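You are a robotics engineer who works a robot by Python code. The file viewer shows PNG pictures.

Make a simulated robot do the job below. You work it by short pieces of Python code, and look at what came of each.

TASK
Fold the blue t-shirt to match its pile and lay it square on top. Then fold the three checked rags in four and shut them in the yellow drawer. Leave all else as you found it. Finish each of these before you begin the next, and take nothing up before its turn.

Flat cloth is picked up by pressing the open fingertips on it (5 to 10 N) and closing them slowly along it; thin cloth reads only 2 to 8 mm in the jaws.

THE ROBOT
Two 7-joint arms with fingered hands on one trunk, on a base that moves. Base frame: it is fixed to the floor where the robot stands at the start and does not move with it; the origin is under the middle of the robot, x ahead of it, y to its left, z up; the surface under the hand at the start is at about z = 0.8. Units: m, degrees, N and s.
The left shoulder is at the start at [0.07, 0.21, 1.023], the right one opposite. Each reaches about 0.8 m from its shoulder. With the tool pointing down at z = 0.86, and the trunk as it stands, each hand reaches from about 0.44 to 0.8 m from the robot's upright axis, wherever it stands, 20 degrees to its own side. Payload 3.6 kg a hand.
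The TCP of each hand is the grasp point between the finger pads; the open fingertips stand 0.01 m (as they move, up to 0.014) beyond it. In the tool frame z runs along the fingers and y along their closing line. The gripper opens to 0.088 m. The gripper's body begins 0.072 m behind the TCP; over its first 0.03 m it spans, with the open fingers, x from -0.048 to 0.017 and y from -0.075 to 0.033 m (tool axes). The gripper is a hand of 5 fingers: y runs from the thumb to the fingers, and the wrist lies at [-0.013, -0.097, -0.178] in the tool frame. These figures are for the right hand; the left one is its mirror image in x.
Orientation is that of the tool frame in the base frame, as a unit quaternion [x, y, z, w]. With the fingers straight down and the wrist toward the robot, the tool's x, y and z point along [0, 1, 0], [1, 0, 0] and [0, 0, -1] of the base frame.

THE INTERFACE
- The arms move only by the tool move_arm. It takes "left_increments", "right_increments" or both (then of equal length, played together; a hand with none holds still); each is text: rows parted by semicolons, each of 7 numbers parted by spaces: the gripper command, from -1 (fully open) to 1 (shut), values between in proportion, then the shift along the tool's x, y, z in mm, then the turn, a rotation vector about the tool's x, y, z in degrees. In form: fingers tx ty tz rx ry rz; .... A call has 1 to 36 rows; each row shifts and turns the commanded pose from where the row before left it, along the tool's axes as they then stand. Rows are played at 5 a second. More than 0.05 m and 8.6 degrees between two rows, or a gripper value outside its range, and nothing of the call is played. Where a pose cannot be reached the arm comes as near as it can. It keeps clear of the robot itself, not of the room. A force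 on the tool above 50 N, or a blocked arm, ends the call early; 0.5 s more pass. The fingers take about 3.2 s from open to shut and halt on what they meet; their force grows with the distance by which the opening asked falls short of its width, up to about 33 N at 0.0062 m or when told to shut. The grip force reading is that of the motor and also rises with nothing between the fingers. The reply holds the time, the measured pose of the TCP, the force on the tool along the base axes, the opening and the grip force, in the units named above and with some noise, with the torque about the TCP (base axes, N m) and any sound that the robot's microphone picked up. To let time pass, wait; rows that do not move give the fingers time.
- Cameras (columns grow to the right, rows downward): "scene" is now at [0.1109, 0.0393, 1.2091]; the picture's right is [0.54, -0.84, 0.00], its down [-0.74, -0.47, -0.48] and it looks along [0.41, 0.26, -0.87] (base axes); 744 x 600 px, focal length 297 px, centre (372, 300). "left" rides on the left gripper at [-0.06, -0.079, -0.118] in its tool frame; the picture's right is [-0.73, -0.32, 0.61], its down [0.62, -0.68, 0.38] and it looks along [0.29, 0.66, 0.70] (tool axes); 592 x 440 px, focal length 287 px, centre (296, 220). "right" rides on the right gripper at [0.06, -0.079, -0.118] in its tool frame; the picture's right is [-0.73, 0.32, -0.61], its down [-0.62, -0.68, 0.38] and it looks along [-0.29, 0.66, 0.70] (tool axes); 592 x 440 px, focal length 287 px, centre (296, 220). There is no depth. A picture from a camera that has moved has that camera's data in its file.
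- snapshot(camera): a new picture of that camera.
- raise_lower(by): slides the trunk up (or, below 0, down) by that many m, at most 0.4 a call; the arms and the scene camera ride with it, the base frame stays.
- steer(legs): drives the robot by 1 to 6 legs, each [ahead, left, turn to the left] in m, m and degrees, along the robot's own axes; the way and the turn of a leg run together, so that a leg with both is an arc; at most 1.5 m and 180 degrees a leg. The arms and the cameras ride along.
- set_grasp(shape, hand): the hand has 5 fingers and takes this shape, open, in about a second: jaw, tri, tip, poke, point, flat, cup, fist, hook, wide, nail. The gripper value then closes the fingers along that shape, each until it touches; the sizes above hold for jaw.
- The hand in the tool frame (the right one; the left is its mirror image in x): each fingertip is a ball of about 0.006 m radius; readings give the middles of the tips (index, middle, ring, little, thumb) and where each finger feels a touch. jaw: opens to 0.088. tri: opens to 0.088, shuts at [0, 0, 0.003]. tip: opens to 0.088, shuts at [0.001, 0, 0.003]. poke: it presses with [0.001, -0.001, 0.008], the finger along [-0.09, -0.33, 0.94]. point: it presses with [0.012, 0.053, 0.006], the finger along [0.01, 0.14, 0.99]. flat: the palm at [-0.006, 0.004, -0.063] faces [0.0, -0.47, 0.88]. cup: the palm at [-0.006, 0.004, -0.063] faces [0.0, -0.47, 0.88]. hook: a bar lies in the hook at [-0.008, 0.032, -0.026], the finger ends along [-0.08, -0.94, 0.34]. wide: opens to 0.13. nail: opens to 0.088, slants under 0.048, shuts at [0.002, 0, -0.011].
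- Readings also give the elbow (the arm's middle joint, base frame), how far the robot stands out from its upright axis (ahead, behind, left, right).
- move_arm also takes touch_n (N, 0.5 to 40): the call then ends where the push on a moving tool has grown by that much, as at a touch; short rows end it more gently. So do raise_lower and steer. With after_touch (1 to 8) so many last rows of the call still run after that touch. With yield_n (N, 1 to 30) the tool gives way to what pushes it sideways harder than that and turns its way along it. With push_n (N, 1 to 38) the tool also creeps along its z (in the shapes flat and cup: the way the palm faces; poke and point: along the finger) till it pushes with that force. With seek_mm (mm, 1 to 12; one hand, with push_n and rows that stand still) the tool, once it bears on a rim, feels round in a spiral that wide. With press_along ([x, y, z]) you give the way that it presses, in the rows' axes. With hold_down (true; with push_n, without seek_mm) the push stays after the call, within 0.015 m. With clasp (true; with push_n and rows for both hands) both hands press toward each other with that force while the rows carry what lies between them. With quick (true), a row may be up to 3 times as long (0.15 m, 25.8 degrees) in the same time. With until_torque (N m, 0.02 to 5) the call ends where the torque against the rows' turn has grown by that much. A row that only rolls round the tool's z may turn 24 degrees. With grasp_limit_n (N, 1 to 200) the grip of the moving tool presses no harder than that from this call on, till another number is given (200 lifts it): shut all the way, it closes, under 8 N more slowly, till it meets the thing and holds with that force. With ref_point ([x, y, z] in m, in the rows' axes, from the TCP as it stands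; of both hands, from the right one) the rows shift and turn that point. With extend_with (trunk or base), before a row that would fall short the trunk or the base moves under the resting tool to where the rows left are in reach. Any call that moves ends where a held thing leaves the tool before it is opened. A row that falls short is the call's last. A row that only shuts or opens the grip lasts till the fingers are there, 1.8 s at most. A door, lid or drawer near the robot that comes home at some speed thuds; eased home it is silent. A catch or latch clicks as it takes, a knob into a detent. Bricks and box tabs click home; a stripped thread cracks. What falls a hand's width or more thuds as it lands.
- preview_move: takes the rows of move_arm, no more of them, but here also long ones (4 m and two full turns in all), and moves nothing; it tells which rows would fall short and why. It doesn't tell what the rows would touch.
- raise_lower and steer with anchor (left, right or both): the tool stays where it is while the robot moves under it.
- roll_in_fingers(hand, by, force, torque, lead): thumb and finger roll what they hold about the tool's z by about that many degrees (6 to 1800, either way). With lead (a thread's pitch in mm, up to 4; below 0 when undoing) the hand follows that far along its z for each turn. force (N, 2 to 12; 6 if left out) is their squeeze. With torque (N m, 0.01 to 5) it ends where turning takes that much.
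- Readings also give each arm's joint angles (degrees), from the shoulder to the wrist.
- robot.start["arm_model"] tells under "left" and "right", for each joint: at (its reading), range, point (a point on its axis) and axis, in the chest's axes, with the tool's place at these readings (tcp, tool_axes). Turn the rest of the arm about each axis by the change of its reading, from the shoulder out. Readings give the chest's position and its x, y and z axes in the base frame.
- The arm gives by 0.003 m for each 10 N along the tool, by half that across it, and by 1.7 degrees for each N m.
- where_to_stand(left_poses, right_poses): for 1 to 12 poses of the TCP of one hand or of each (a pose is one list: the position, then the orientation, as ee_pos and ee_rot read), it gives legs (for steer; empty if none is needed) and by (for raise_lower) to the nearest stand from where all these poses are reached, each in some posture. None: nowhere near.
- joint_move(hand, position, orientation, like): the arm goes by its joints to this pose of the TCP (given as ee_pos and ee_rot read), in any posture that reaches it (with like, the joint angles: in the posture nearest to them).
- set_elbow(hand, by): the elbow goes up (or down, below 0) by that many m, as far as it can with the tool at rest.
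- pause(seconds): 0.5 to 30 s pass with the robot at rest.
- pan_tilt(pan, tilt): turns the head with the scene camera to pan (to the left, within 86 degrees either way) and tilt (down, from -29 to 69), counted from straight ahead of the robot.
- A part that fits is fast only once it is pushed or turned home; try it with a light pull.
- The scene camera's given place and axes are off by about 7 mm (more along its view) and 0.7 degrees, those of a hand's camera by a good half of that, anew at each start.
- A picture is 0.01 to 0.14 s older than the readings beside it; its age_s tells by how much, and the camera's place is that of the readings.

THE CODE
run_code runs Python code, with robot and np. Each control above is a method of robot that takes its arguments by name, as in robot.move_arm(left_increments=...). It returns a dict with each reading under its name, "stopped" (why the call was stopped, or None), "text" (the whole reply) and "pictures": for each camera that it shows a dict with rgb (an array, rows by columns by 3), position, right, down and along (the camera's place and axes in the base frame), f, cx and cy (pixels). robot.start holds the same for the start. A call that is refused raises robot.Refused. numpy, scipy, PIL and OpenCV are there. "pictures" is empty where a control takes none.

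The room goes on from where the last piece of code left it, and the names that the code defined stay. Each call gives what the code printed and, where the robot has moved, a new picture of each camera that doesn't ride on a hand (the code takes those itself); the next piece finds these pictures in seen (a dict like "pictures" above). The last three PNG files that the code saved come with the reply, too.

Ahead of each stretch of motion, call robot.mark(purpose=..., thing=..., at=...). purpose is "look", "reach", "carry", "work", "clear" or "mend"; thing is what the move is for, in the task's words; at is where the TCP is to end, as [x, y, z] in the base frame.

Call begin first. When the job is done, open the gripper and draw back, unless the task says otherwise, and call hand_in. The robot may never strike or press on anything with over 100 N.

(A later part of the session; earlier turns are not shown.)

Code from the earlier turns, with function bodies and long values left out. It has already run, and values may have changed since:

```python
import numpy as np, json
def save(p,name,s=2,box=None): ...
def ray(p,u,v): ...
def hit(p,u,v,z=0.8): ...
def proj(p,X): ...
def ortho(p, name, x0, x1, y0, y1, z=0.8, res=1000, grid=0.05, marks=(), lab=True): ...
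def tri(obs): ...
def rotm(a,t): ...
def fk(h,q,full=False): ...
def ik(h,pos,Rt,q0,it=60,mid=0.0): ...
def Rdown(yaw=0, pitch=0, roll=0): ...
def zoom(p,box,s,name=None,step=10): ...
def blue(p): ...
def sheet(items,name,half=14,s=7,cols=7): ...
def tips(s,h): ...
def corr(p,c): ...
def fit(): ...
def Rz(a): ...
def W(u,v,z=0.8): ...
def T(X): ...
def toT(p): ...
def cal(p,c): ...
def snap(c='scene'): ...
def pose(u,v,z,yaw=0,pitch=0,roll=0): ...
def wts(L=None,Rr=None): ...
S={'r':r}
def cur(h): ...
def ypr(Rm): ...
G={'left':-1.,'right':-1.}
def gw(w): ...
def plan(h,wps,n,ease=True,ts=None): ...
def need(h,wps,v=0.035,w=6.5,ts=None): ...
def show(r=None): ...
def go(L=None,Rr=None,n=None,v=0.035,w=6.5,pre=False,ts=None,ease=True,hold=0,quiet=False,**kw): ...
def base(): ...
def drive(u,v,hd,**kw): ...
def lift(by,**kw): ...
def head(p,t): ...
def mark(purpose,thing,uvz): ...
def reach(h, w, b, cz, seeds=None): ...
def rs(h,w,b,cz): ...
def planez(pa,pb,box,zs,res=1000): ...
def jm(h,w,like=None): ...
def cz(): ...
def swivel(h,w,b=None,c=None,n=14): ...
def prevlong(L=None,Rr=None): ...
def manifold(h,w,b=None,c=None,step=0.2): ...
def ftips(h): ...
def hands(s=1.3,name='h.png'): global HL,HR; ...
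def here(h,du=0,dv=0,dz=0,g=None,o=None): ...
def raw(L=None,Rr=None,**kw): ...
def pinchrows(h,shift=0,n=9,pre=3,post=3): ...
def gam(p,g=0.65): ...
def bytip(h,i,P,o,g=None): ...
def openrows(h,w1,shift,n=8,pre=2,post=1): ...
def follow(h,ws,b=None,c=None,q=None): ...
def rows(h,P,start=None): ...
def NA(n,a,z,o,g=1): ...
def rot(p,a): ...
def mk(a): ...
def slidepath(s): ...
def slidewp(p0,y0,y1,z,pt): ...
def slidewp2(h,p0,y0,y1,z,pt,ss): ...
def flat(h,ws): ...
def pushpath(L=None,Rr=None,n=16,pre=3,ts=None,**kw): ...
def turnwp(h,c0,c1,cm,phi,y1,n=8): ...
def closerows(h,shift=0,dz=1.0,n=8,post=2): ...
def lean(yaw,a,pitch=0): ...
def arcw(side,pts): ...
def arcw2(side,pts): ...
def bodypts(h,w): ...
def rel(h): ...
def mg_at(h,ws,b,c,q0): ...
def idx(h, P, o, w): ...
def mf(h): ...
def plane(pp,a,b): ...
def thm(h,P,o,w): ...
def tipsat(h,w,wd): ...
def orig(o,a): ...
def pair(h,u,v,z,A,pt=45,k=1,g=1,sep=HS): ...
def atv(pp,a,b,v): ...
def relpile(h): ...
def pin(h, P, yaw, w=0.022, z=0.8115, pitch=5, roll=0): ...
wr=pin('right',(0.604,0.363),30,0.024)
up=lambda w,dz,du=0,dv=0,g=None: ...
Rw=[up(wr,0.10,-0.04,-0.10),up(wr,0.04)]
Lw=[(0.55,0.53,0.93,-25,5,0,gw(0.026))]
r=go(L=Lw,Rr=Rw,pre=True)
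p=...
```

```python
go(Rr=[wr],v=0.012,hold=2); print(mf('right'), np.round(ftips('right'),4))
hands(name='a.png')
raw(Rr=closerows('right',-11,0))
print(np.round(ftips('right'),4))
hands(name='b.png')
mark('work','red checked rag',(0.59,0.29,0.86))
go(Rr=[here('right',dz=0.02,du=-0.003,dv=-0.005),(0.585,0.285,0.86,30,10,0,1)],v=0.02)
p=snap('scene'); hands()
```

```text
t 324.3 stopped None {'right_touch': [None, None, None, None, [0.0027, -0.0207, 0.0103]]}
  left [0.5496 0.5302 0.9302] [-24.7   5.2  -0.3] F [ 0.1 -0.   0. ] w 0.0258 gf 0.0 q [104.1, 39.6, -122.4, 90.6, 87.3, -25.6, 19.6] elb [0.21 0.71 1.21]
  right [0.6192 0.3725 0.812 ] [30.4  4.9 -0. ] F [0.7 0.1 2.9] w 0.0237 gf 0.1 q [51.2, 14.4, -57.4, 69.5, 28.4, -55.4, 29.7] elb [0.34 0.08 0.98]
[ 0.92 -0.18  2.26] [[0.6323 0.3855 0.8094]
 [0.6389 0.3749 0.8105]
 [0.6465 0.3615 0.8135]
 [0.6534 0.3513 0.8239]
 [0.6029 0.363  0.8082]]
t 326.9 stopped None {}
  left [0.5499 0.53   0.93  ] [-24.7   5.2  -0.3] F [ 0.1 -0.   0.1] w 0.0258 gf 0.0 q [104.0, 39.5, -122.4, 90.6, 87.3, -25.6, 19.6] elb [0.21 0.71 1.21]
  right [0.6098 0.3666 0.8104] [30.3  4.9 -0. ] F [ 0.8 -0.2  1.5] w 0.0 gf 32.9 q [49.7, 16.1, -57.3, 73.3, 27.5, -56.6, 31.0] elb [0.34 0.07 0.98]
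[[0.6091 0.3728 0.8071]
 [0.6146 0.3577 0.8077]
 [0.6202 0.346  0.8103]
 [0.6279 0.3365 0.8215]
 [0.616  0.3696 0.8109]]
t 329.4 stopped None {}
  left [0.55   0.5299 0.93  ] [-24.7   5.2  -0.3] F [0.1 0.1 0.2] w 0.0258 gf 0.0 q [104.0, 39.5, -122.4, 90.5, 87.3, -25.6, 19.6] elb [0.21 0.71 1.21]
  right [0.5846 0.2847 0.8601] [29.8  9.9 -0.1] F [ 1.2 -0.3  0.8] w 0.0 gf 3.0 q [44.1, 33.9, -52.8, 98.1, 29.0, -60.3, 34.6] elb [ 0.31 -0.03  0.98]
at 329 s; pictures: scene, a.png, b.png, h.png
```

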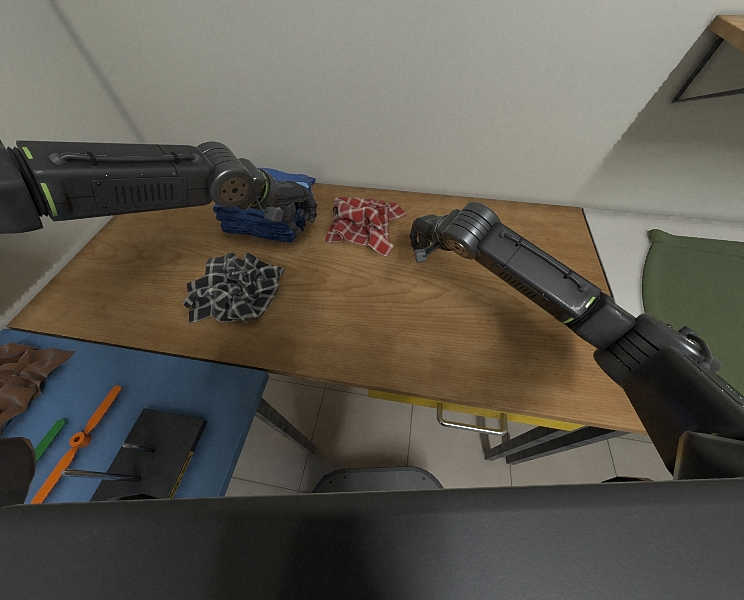

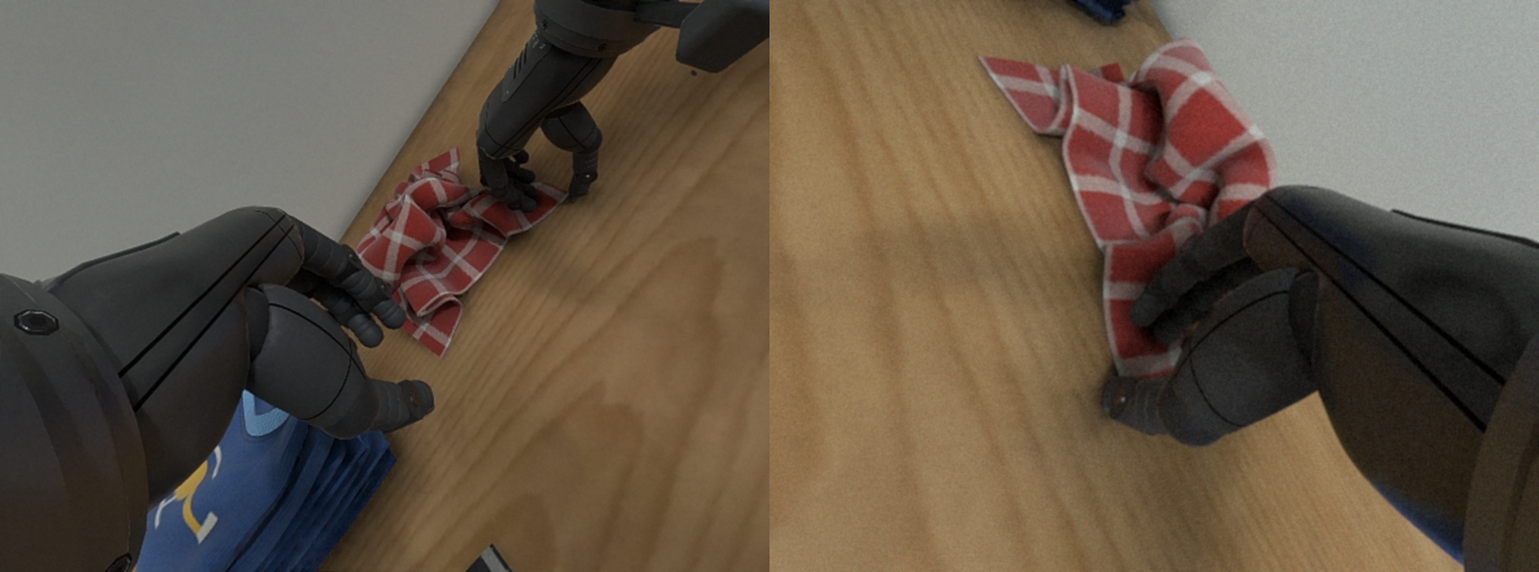

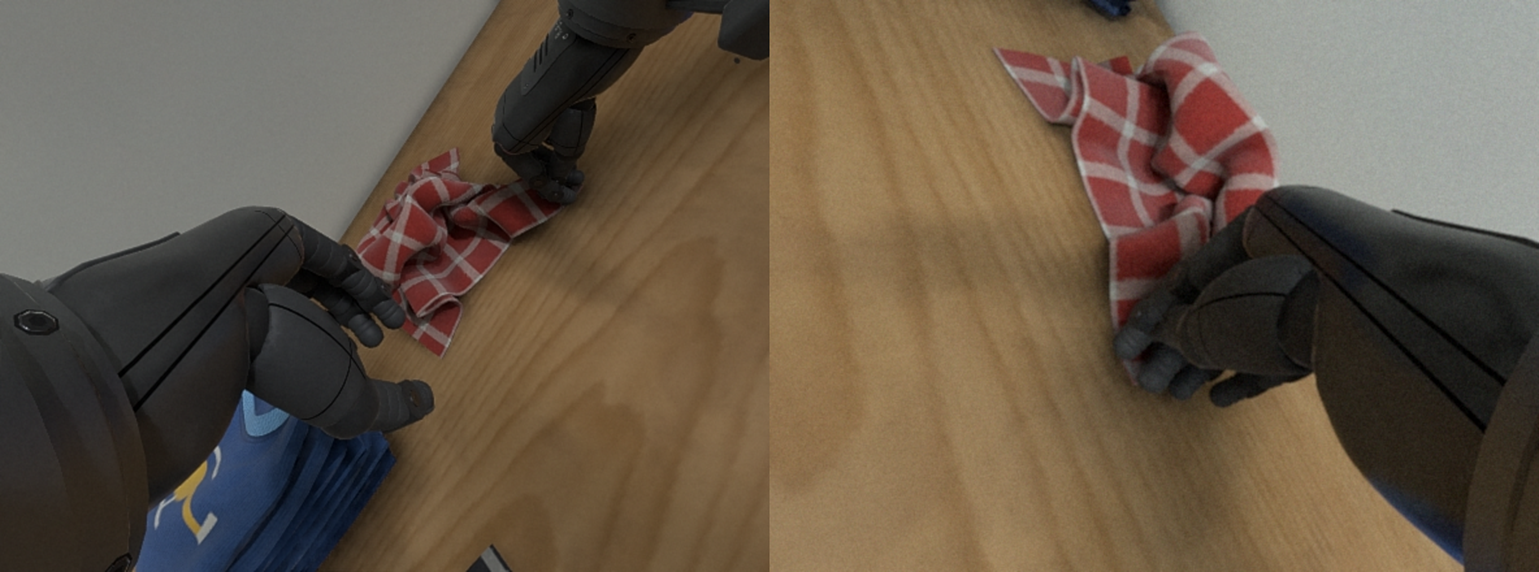

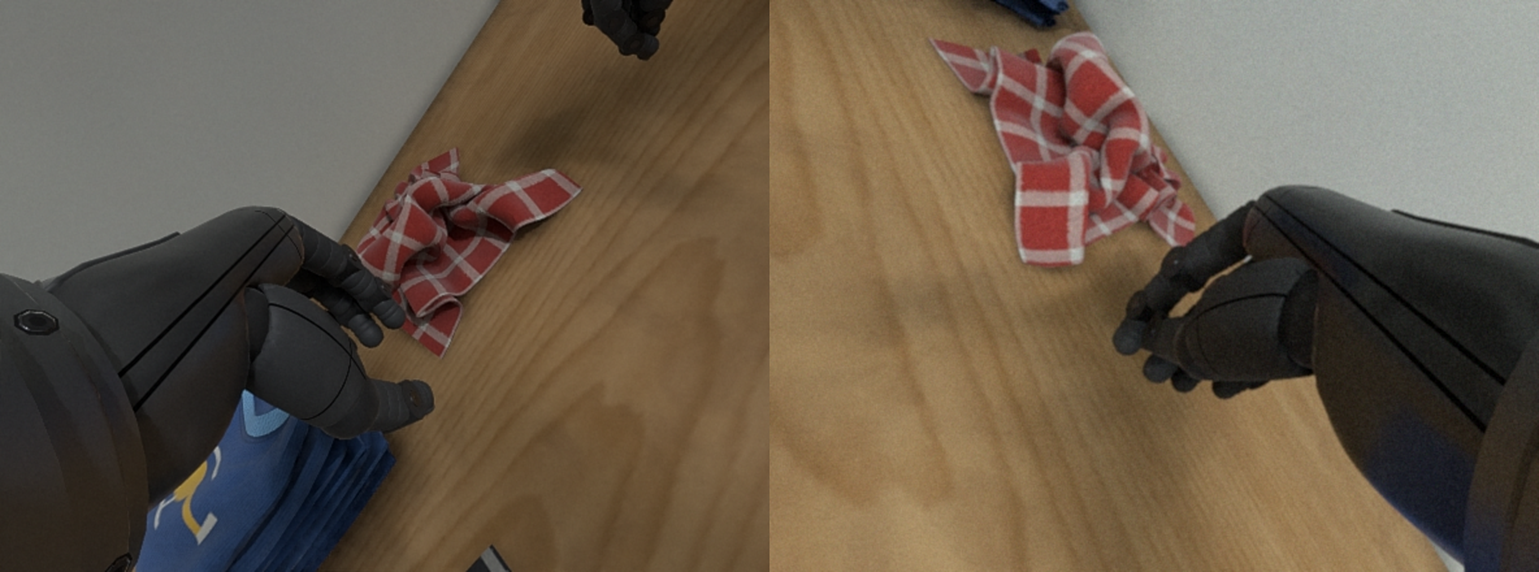

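```python
for nm,ob in {'B':[(HL,447,145),(HR,195,203)],'Bside':[(HL,427,130),(HR,238,202)],'hem':[(HL,418,166),(HR,188,157)],'cross':[(HL,397,142),(HR,241,152)]}.items(): print(nm,tri(ob))
zoom(gam(HL,0.8),(340,110,470,230),7,'a.png',10)
zoom(gam(HR,0.8),(170,110,290,230),7,'b.png',10)
```

```text
B (array([0.60446064, 0.35825605, 0.80119968]), [array([2.3, 1.4]), array([ 3.4, -1.3])])
Bside (array([0.63217572, 0.34772541, 0.80904268]), [array([0.3, 0.3]), array([ 0.5, -0.2])])
hem (array([0.61280402, 0.39187074, 0.81021486]), [array([2.3, 1.6]), array([ 3.6, -1.2])])
cross (array([0.6403546 , 0.37918808, 0.82979167]), [array([-0.4, -0.4]), array([-0.7,  0.2])])
at 329 s; pictures: a.png, b.png
```

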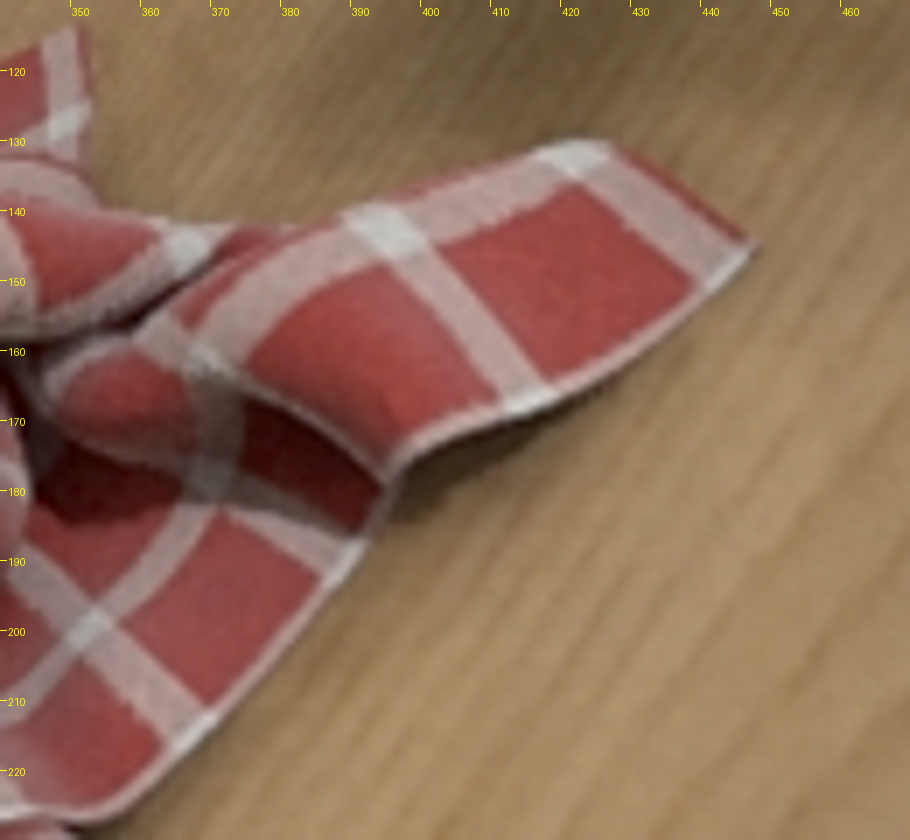

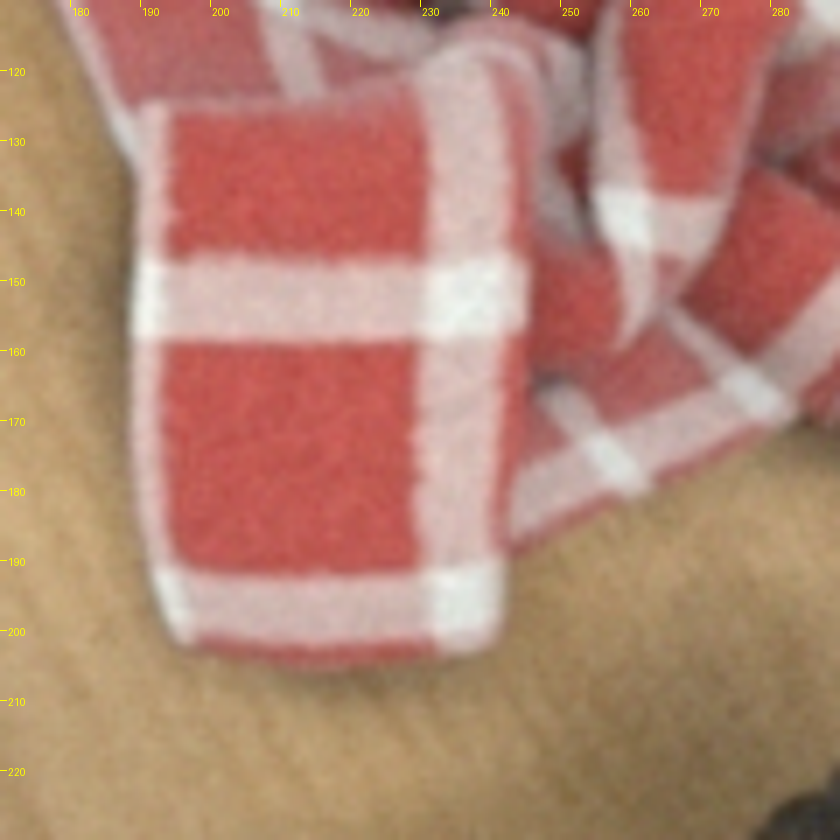

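```python
mark('mend','red checked rag',(0.61,0.365,0.81))
wr=pin('right',(0.593,0.353),29,0.024,z=0.8098,pitch=1.5)
print(tipsat('right',wr,0.024))
go(Rr=[up(wr,0.045,-0.008,-0.03),up(wr,0.03),wr],n=14,hold=2); print(mf('right'), np.round(ftips('right'),4))
hands(name='a.png')
raw(Rr=closerows('right',11,0))
print(np.round(ftips('right'),4))
hands(name='b.png')
```

```text
('idx', array([0.622, 0.375, 0.807]), 'ring', array([0.636, 0.35 , 0.81 ]), 'thumb', array([0.593, 0.353, 0.806]))
t 332.7 stopped None {'right_touch': [None, None, None, None, [0.0031, -0.021, 0.0104]]}
  left [0.5495 0.5301 0.9304] [-24.7   5.3  -0.2] F [0.1 0.3 0. ] w 0.0258 gf 0.1 q [104.0, 39.6, -122.4, 90.6, 87.3, -25.6, 19.7] elb [0.21 0.71 1.21]
  right [0.6086 0.3626 0.8109] [29.   1.6  0.1] F [ 0.7 -0.6  3.9] w 0.0246 gf 0.2 q [50.9, 15.2, -57.1, 71.6, 29.5, -59.9, 30.6] elb [0.34 0.07 0.98]
[ 0.96 -0.43  2.31] [[0.6211 0.3759 0.8084]
 [0.6293 0.3627 0.8083]
 [0.6352 0.3511 0.811 ]
 [0.6432 0.3409 0.8213]
 [0.5932 0.3541 0.8066]]
t 335.5 stopped None {}
  left [0.5499 0.5302 0.9299] [-24.7   5.2  -0.3] F [-0.   0.3  0.2] w 0.0258 gf 0.2 q [104.0, 39.5, -122.4, 90.6, 87.3, -25.6, 19.6] elb [0.21 0.71 1.21]
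  right [0.6186 0.3681 0.8101] [28.8  1.6  0. ] F [ 1.1 -0.1  0.4] w 0.0 gf 33.1 q [52.2, 13.4, -57.0, 67.6, 30.0, -58.6, 29.2] elb [0.34 0.08 0.99]
[[0.6145 0.3713 0.8076]
 [0.6172 0.3571 0.8093]
 [0.6275 0.3461 0.81  ]
 [0.6355 0.3365 0.8201]
 [0.6326 0.3739 0.8153]]
at 336 s; pictures: scene, a.png, b.png
```

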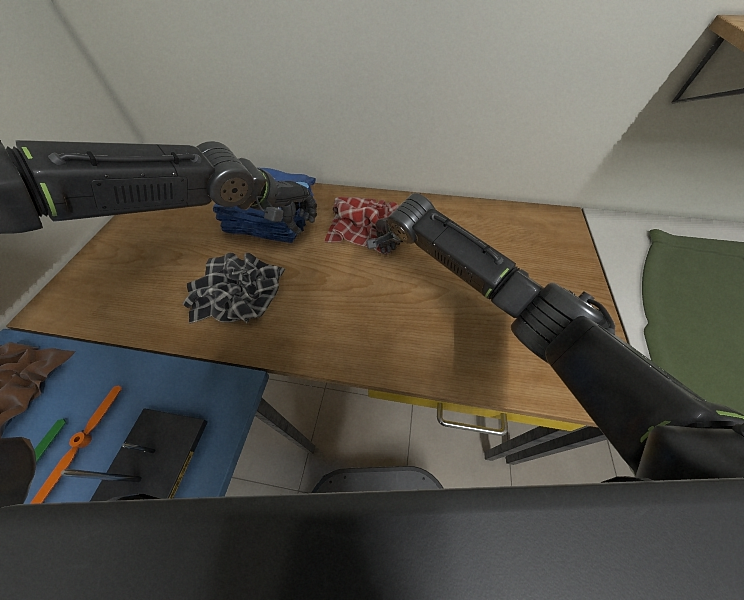

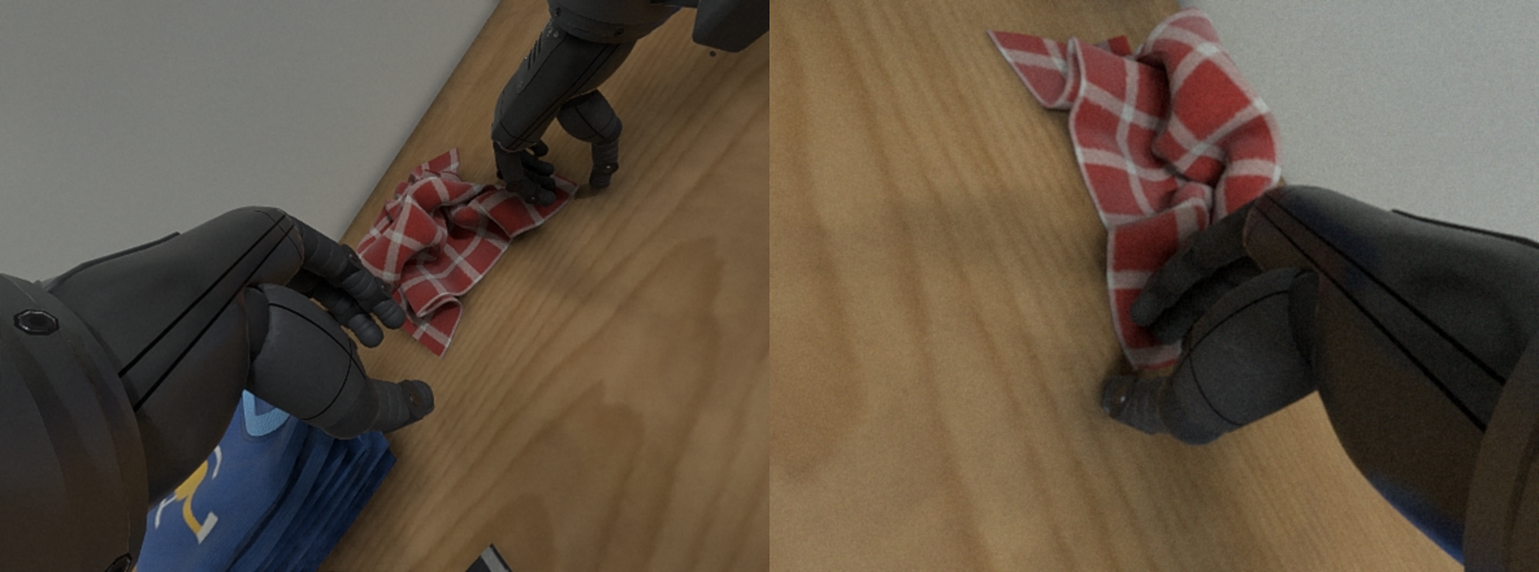

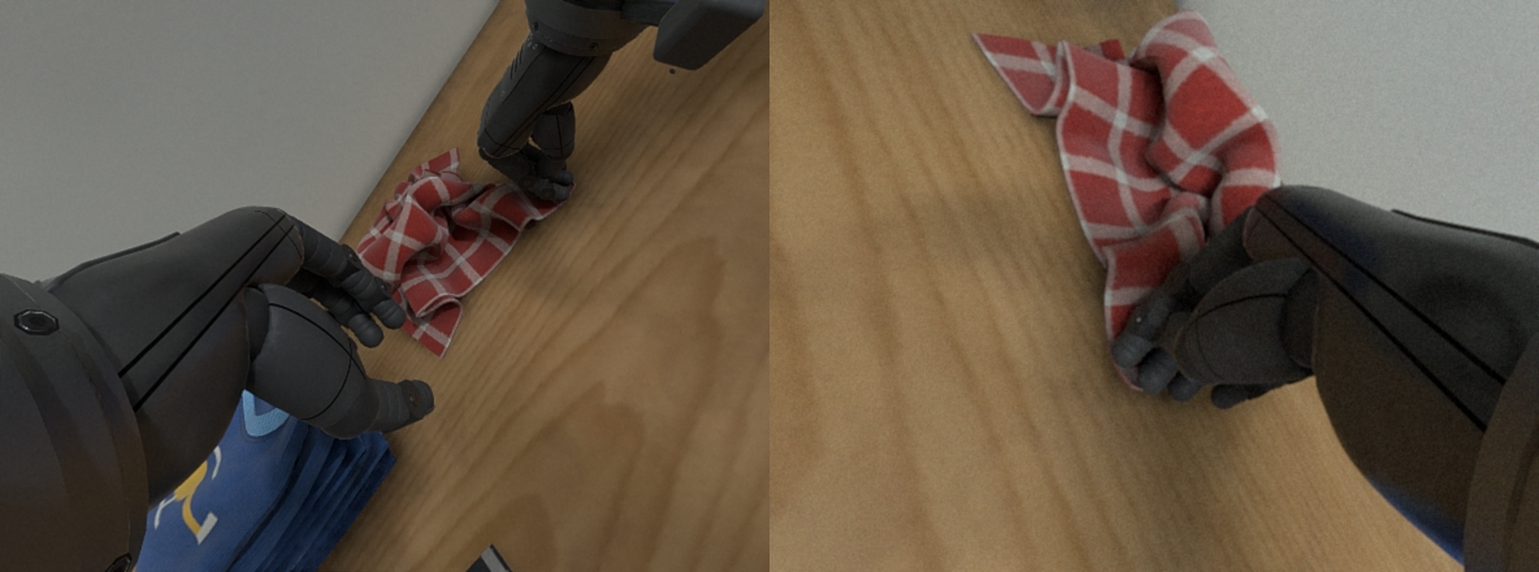

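```python
go(Rr=[here('right',dz=0.015),(0.617,0.372,0.85,55,1.5,0,gw(0.024))],n=9,ts=[0.3,1.0],hold=2)
print(np.round(ftips('right'),4))
hands()
zoom(gam(HL,0.8),(340,110,470,230),7,'a.png',10)
zoom(gam(HR,0.8),(170,170,350,350),5,'b.png',10)
```

```text
t 338.3 stopped None {}
  left [0.5499 0.5301 0.9301] [-24.7   5.2  -0.3] F [0.  0.1 0. ] w 0.0258 gf 0.0 q [104.1, 39.6, -122.4, 90.7, 87.3, -25.7, 19.6] elb [0.21 0.71 1.21]
  right [0.6175 0.3713 0.8498] [55.2  1.5 -0. ] F [ 1.3 -0.7  0.5] w 0.0225 gf 0.1 q [58.3, 16.1, -56.9, 64.6, 57.0, -56.9, -7.0] elb [0.36 0.07 1.02]
[[0.6226 0.3909 0.8477]
 [0.6375 0.3808 0.849 ]
 [0.6464 0.3734 0.851 ]
 [0.6574 0.3658 0.8606]
 [0.6088 0.3542 0.8452]]
at 338 s; pictures: scene, h.png, a.png, b.png
```

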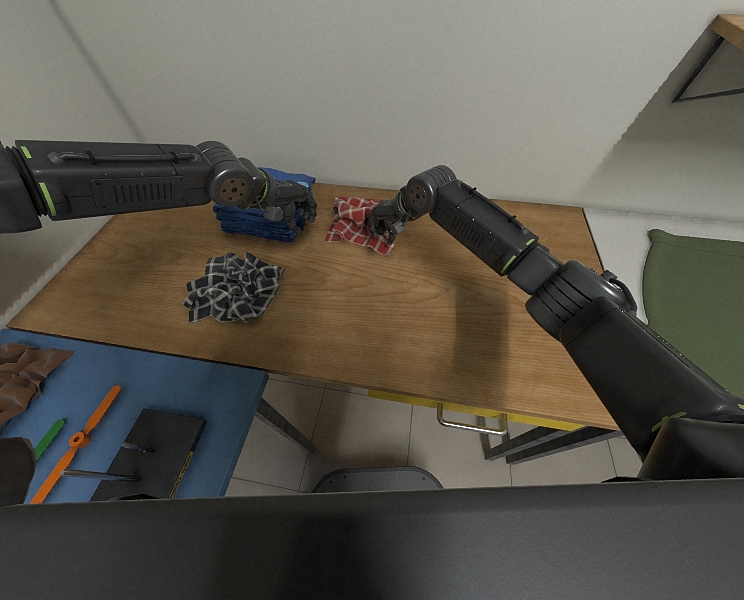

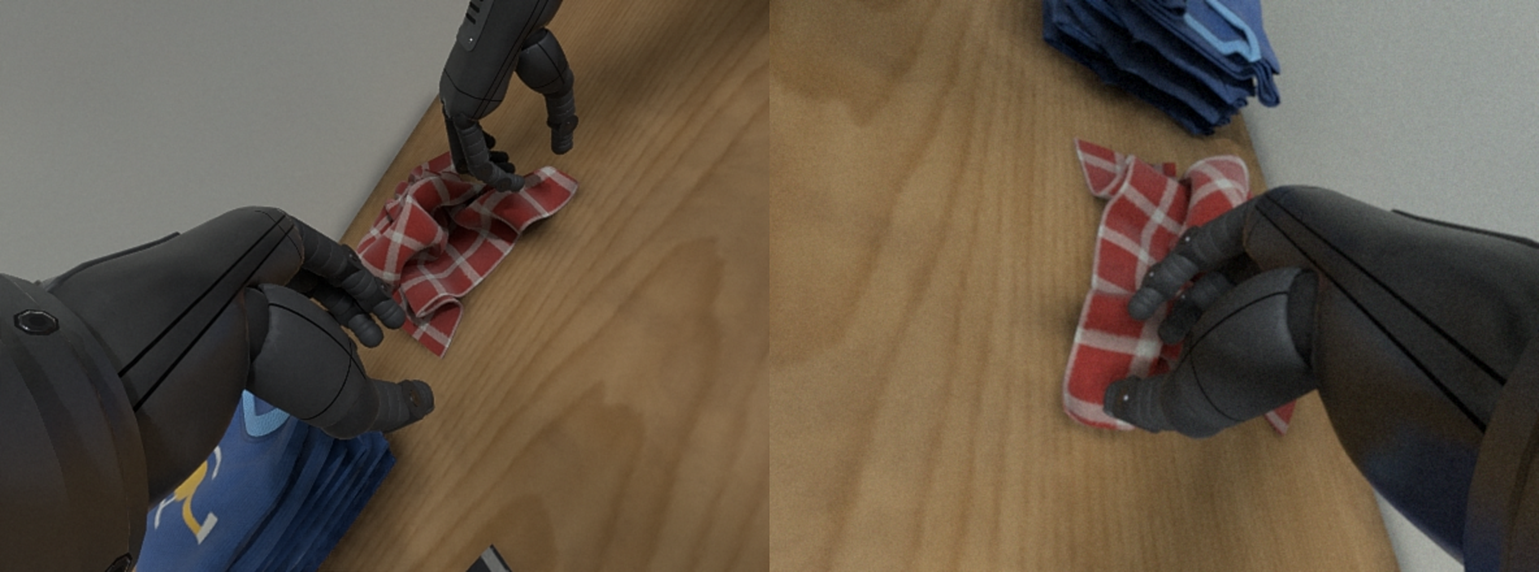

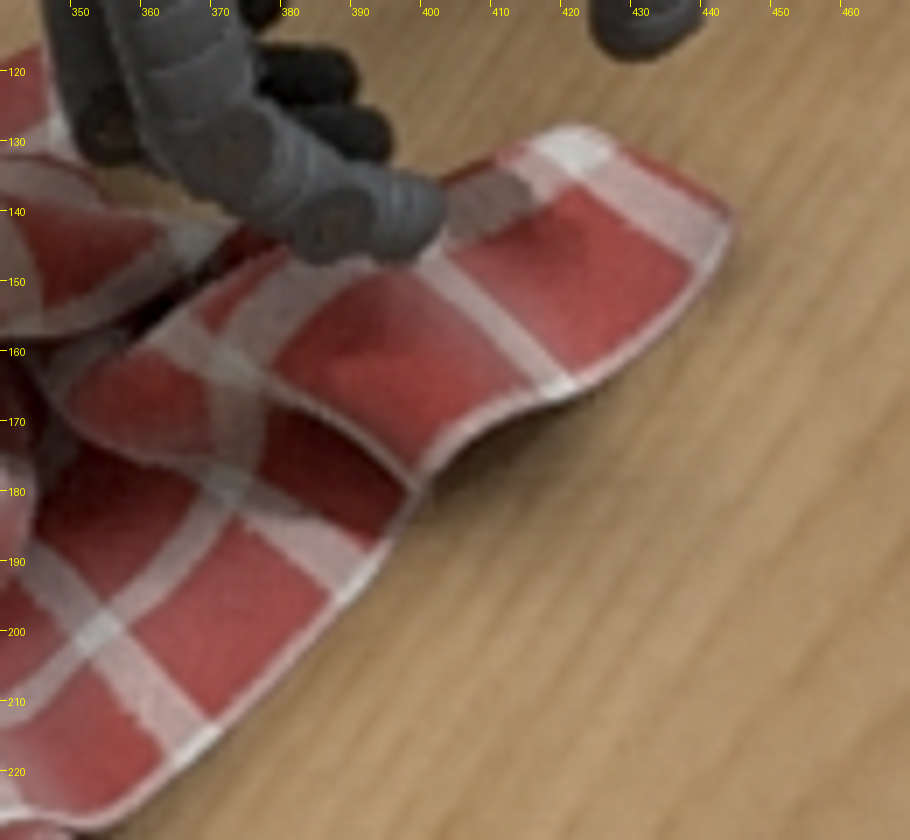

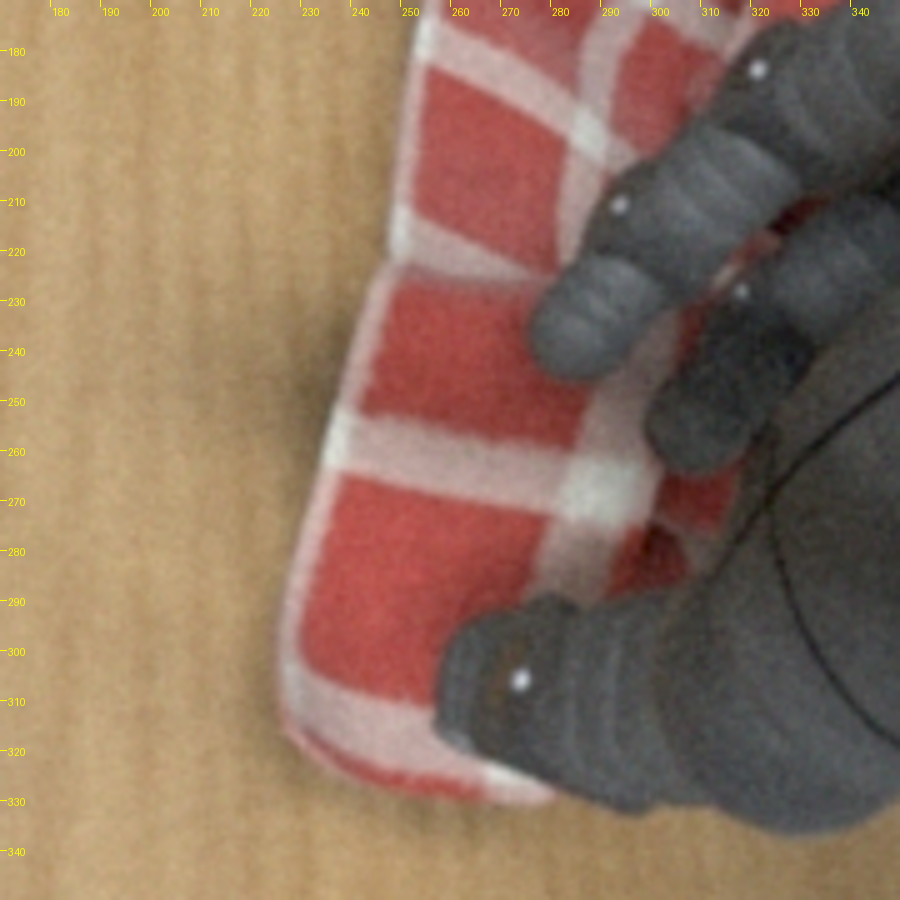

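```python
print(tri([(HL,445,141),(HR,228,316)]))
wr=pin('right',(0.613,0.3625),62,0.024,z=0.8112,pitch=1.5)
print(tipsat('right',wr,0.024))
go(Rr=[up(wr,0.025),wr],n=7)
raw(Rr=pinchrows('right',0),push_n=7)
print(np.round(ftips('right'),4)); 
hands(name='b.png')
```

```text
(array([0.60743635, 0.35532471, 0.80475722]), [array([2. , 0.4]), array([ 3.1, -1.2])])
('idx', array([0.625, 0.397, 0.809]), 'ring', array([0.65 , 0.383, 0.812]), 'thumb', array([0.613, 0.362, 0.808]))
t 340.0 stopped None {}
  left [0.5498 0.5302 0.9301] [-24.7   5.2  -0.3] F [-0.2  0.  -0.2] w 0.0258 gf 0.0 q [104.1, 39.6, -122.4, 90.7, 87.3, -25.7, 19.7] elb [0.21 0.71 1.21]
  right [0.621  0.3795 0.8117] [62.2  1.7 -0.2] F [ 1.1 -0.4  2.2] w 0.0234 gf 0.0 q [57.4, 11.5, -56.2, 53.1, 63.4, -52.7, -23.2] elb [0.35 0.1  1.01]
t 343.8 stopped stopped in row 9 (right hand): the held thing left the tool; the commanded pose is now the measured one {}
  left [0.5497 0.5301 0.9303] [-24.7   5.2  -0.3] F [ 0.1 -0.1  0. ] w 0.0258 gf 0.1 q [104.1, 39.6, -122.4, 90.6, 87.4, -25.7, 19.6] elb [0.21 0.71 1.21]
  right [0.6211 0.3793 0.8095] [62.2  1.4  0.1] F [1.6 0.7 2.9] w 0.0057 gf 26.6 q [57.5, 11.1, -56.0, 52.1, 63.9, -52.7, -24.0] elb [0.36 0.1  1.01]
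[[0.62   0.389  0.8074]
 [0.6326 0.3806 0.8075]
 [0.645  0.375  0.8094]
 [0.6565 0.3694 0.8197]
 [0.6244 0.3828 0.8114]]
at 344 s; pictures: scene, b.png
```

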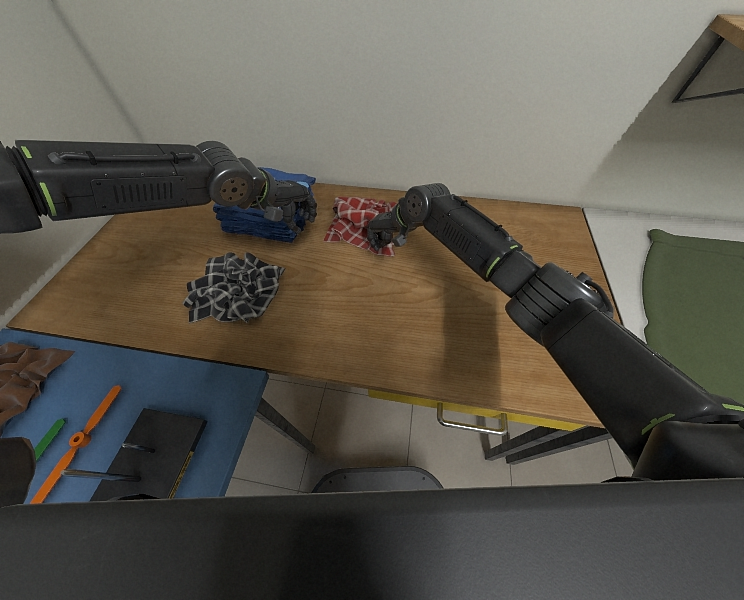

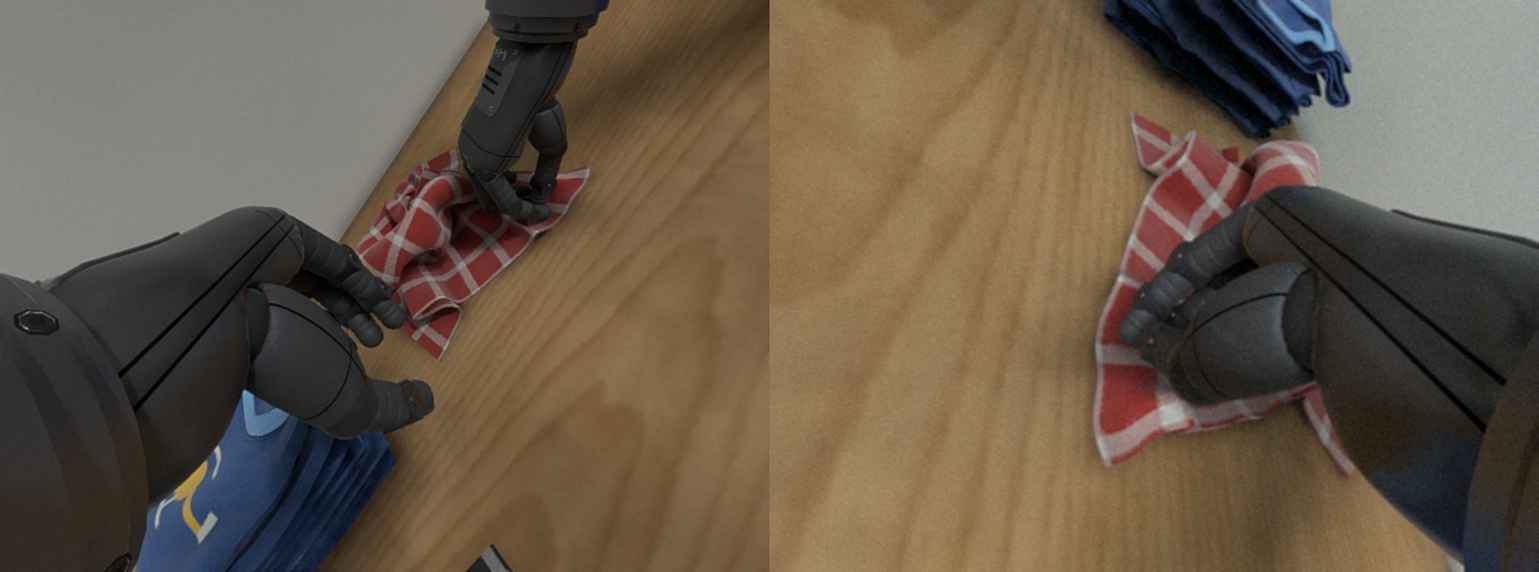

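```python
go(Rr=[here('right',dz=0.015),(0.618,0.372,0.85,62,1.5,0,gw(0.048))],n=10,ts=[0.3,1.0],hold=2)
print(np.round(ftips('right'),4))
hands()
zoom(gam(HL,0.8),(330,60,480,230),6,'a.png',10)
zoom(gam(HR,0.8),(170,170,390,390),4.5,'b.png',10)
```

```text
t 346.9 stopped None {}
  left [0.5499 0.5301 0.9301] [-24.7   5.2  -0.3] F [0.4 0.2 0.1] w 0.0258 gf 0.0 q [104.1, 39.6, -122.4, 90.7, 87.3, -25.7, 19.6] elb [0.21 0.71 1.21]
  right [0.6186 0.3719 0.8504] [62.2  1.4  0.1] F [1.  0.1 0.2] w 0.048 gf 0.0 q [59.0, 14.8, -55.2, 60.5, 63.0, -58.1, -18.7] elb [0.36 0.08 1.02]
[[0.6277 0.3999 0.848 ]
 [0.6403 0.3945 0.8475]
 [0.6532 0.388  0.8502]
 [0.6657 0.3833 0.8612]
 [0.6047 0.3449 0.847 ]]
at 347 s; pictures: scene, h.png, a.png, b.png
```

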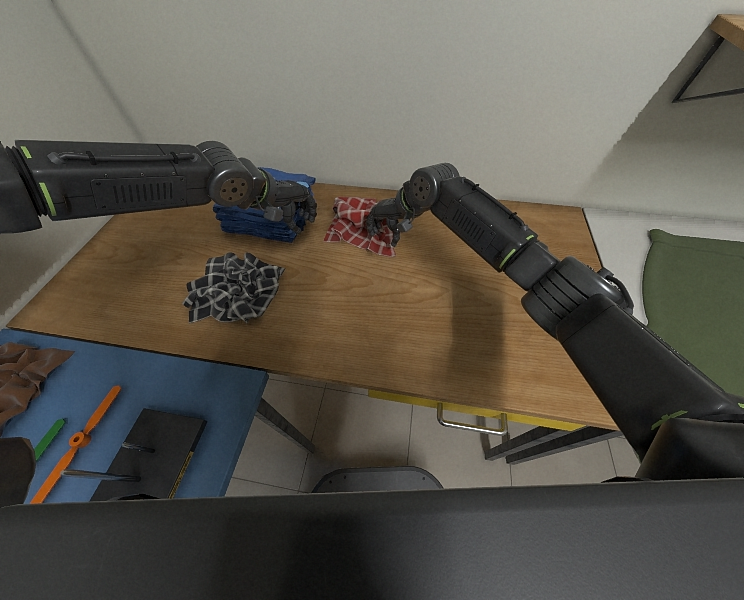

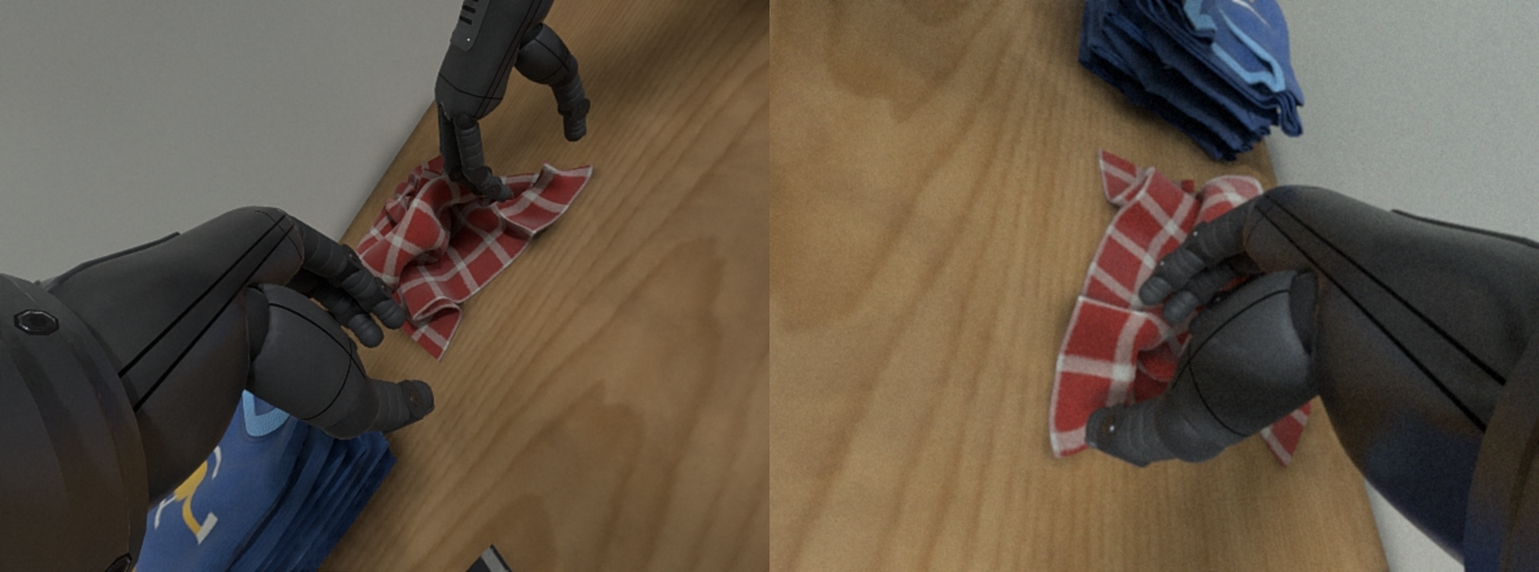

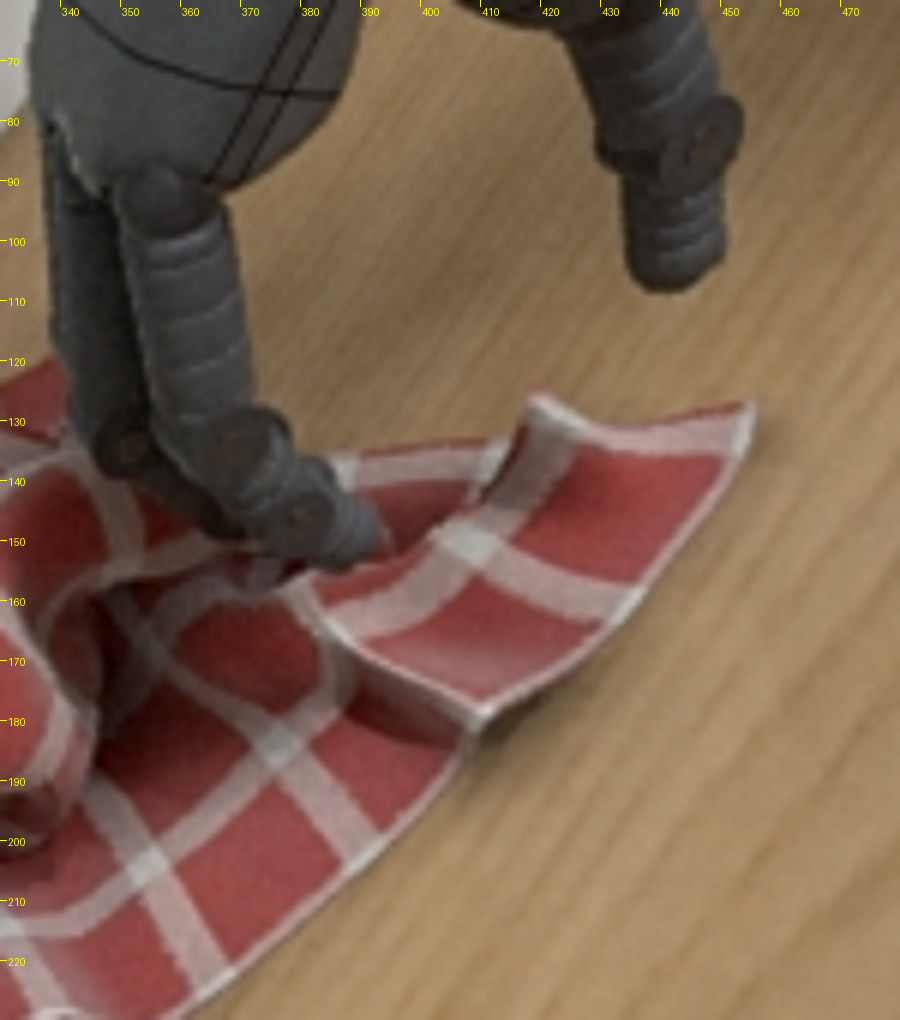

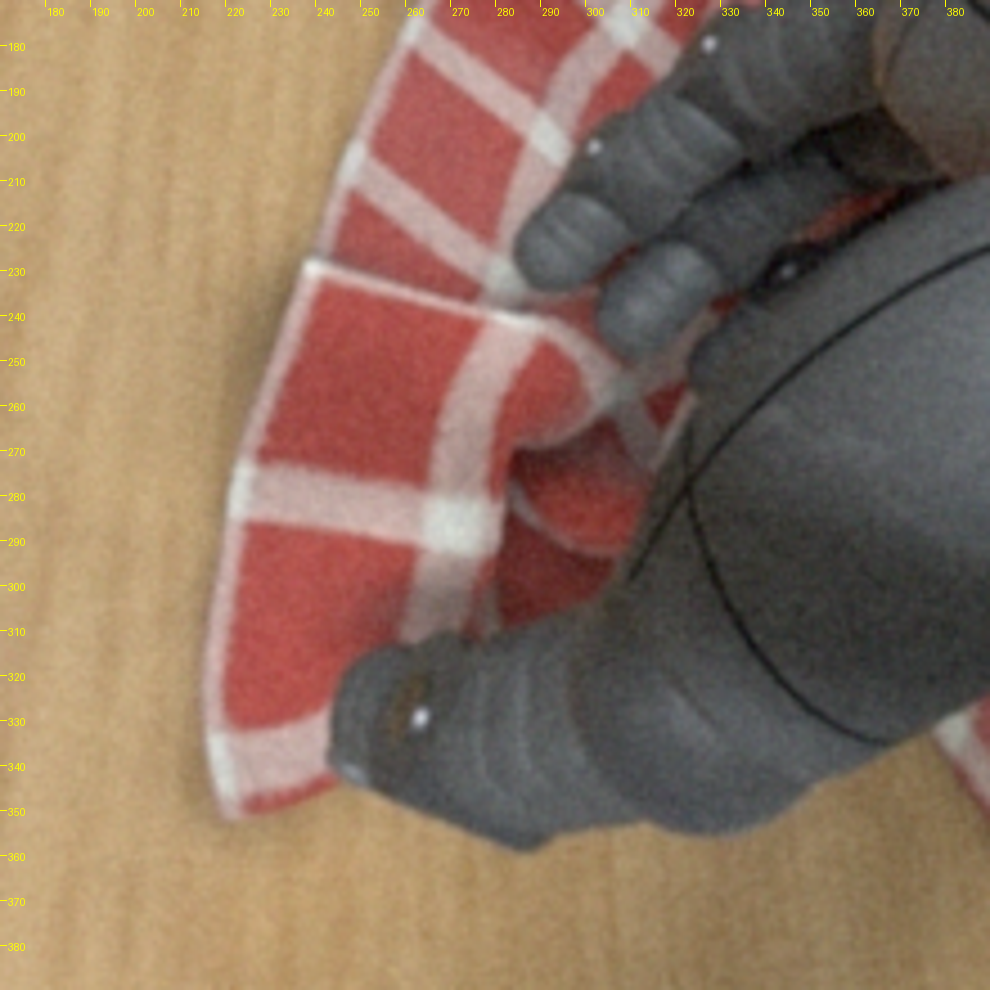

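```python
for nm,ob in {'B':[(HL,455.5,127),(HR,220,352)],'hem1':[(HL,435,161),(HR,221,279)],'pleat':[(HL,410,179),(HR,239,229)],'cross':[(HL,408,150),(HR,271,286)]}.items(): print(nm,tri(ob))
print(np.round(hit(HL,455.5,127,0.802),3),np.round(hit(HR,220,352,0.802),3),np.round(hit(HL,420,125,0.815),3))
```

```text
B (array([0.60836384, 0.33581986, 0.80163049]), [array([2.1, 0.2]), array([ 3.5, -1.2])])
hem1 (array([0.60684503, 0.37701269, 0.80126532]), [array([2.1, 0.4]), array([ 3.1, -0.8])])
pleat (array([0.61197099, 0.40770182, 0.81270085]), [array([1.6, 0.5]), array([ 2.4, -0.5])])
cross (array([0.63851124, 0.37404145, 0.8081523 ]), [array([1.2, 0.4]), array([ 1.9, -0.4])])
[0.61  0.336 0.802] [0.606 0.335 0.802] [0.64  0.346 0.815]
at 347 s; pictures: none, as the robot has not moved
```

```python
wr=pin('right',(0.615,0.344),82,0.044,z=0.8115,pitch=2)
print(tipsat('right',wr,0.044))
go(Rr=[up(wr,0.025),wr],n=7)
g0=G['right']; g1=gw(0.022)
rw=[[g0,0,0,0,0,0,0]]*3+[[g0+(g1-g0)*(i+1)/6,0,11/6,0,0,0,0] for i in range(6)]+[[g1,0,0,0,0,0,0]]*2
raw(Rr=rw,push_n=6)
print(np.round(ftips('right'),4), S['r'].get('right_touch')); 
hands(name='h.png')
zoom(gam(HL,0.8),(330,60,480,230),6,'a.png',10)
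zoom(gam(HR,0.8),(170,170,390,390),4.5,'b.png',10)
```

```text
('idx', array([0.618, 0.4  , 0.809]), 'ring', array([0.646, 0.396, 0.812]), 'thumb', array([0.615, 0.344, 0.808]))
t 348.7 stopped None {}
  left [0.5499 0.5303 0.9301] [-24.7   5.2  -0.3] F [0.1 0.2 0. ] w 0.0258 gf 0.0 q [104.2, 39.6, -122.4, 90.7, 87.3, -25.7, 19.7] elb [0.21 0.71 1.21]
  right [0.619  0.3721 0.812 ] [81.7  2.1 -0.2] F [ 1.2 -0.4  1.4] w 0.0444 gf 0.0 q [60.9, 7.0, -51.0, 38.2, 77.8, -61.2, -57.1] elb [0.36 0.12 1.03]
t 351.6 stopped None {}
  left [0.5491 0.5304 0.9304] [-24.7   5.3  -0.2] F [0.4 0.2 0.1] w 0.0258 gf 0.1 q [104.1, 39.5, -122.4, 90.6, 87.4, -25.7, 19.5] elb [0.21 0.71 1.21]
  right [0.6206 0.3846 0.8114] [81.8  2.1 -0.3] F [0.8 0.7 7.9] w 0.0219 gf 0.1 q [62.7, 3.4, -50.6, 32.0, 78.0, -60.3, -59.6] elb [0.36 0.14 1.04]
[[0.6186 0.4025 0.8078]
 [0.6321 0.4    0.8091]
 [0.6453 0.3977 0.8118]
 [0.6575 0.3985 0.8222]
 [0.6184 0.367  0.8076]] None
at 352 s; pictures: scene, h.png, a.png, b.png
```

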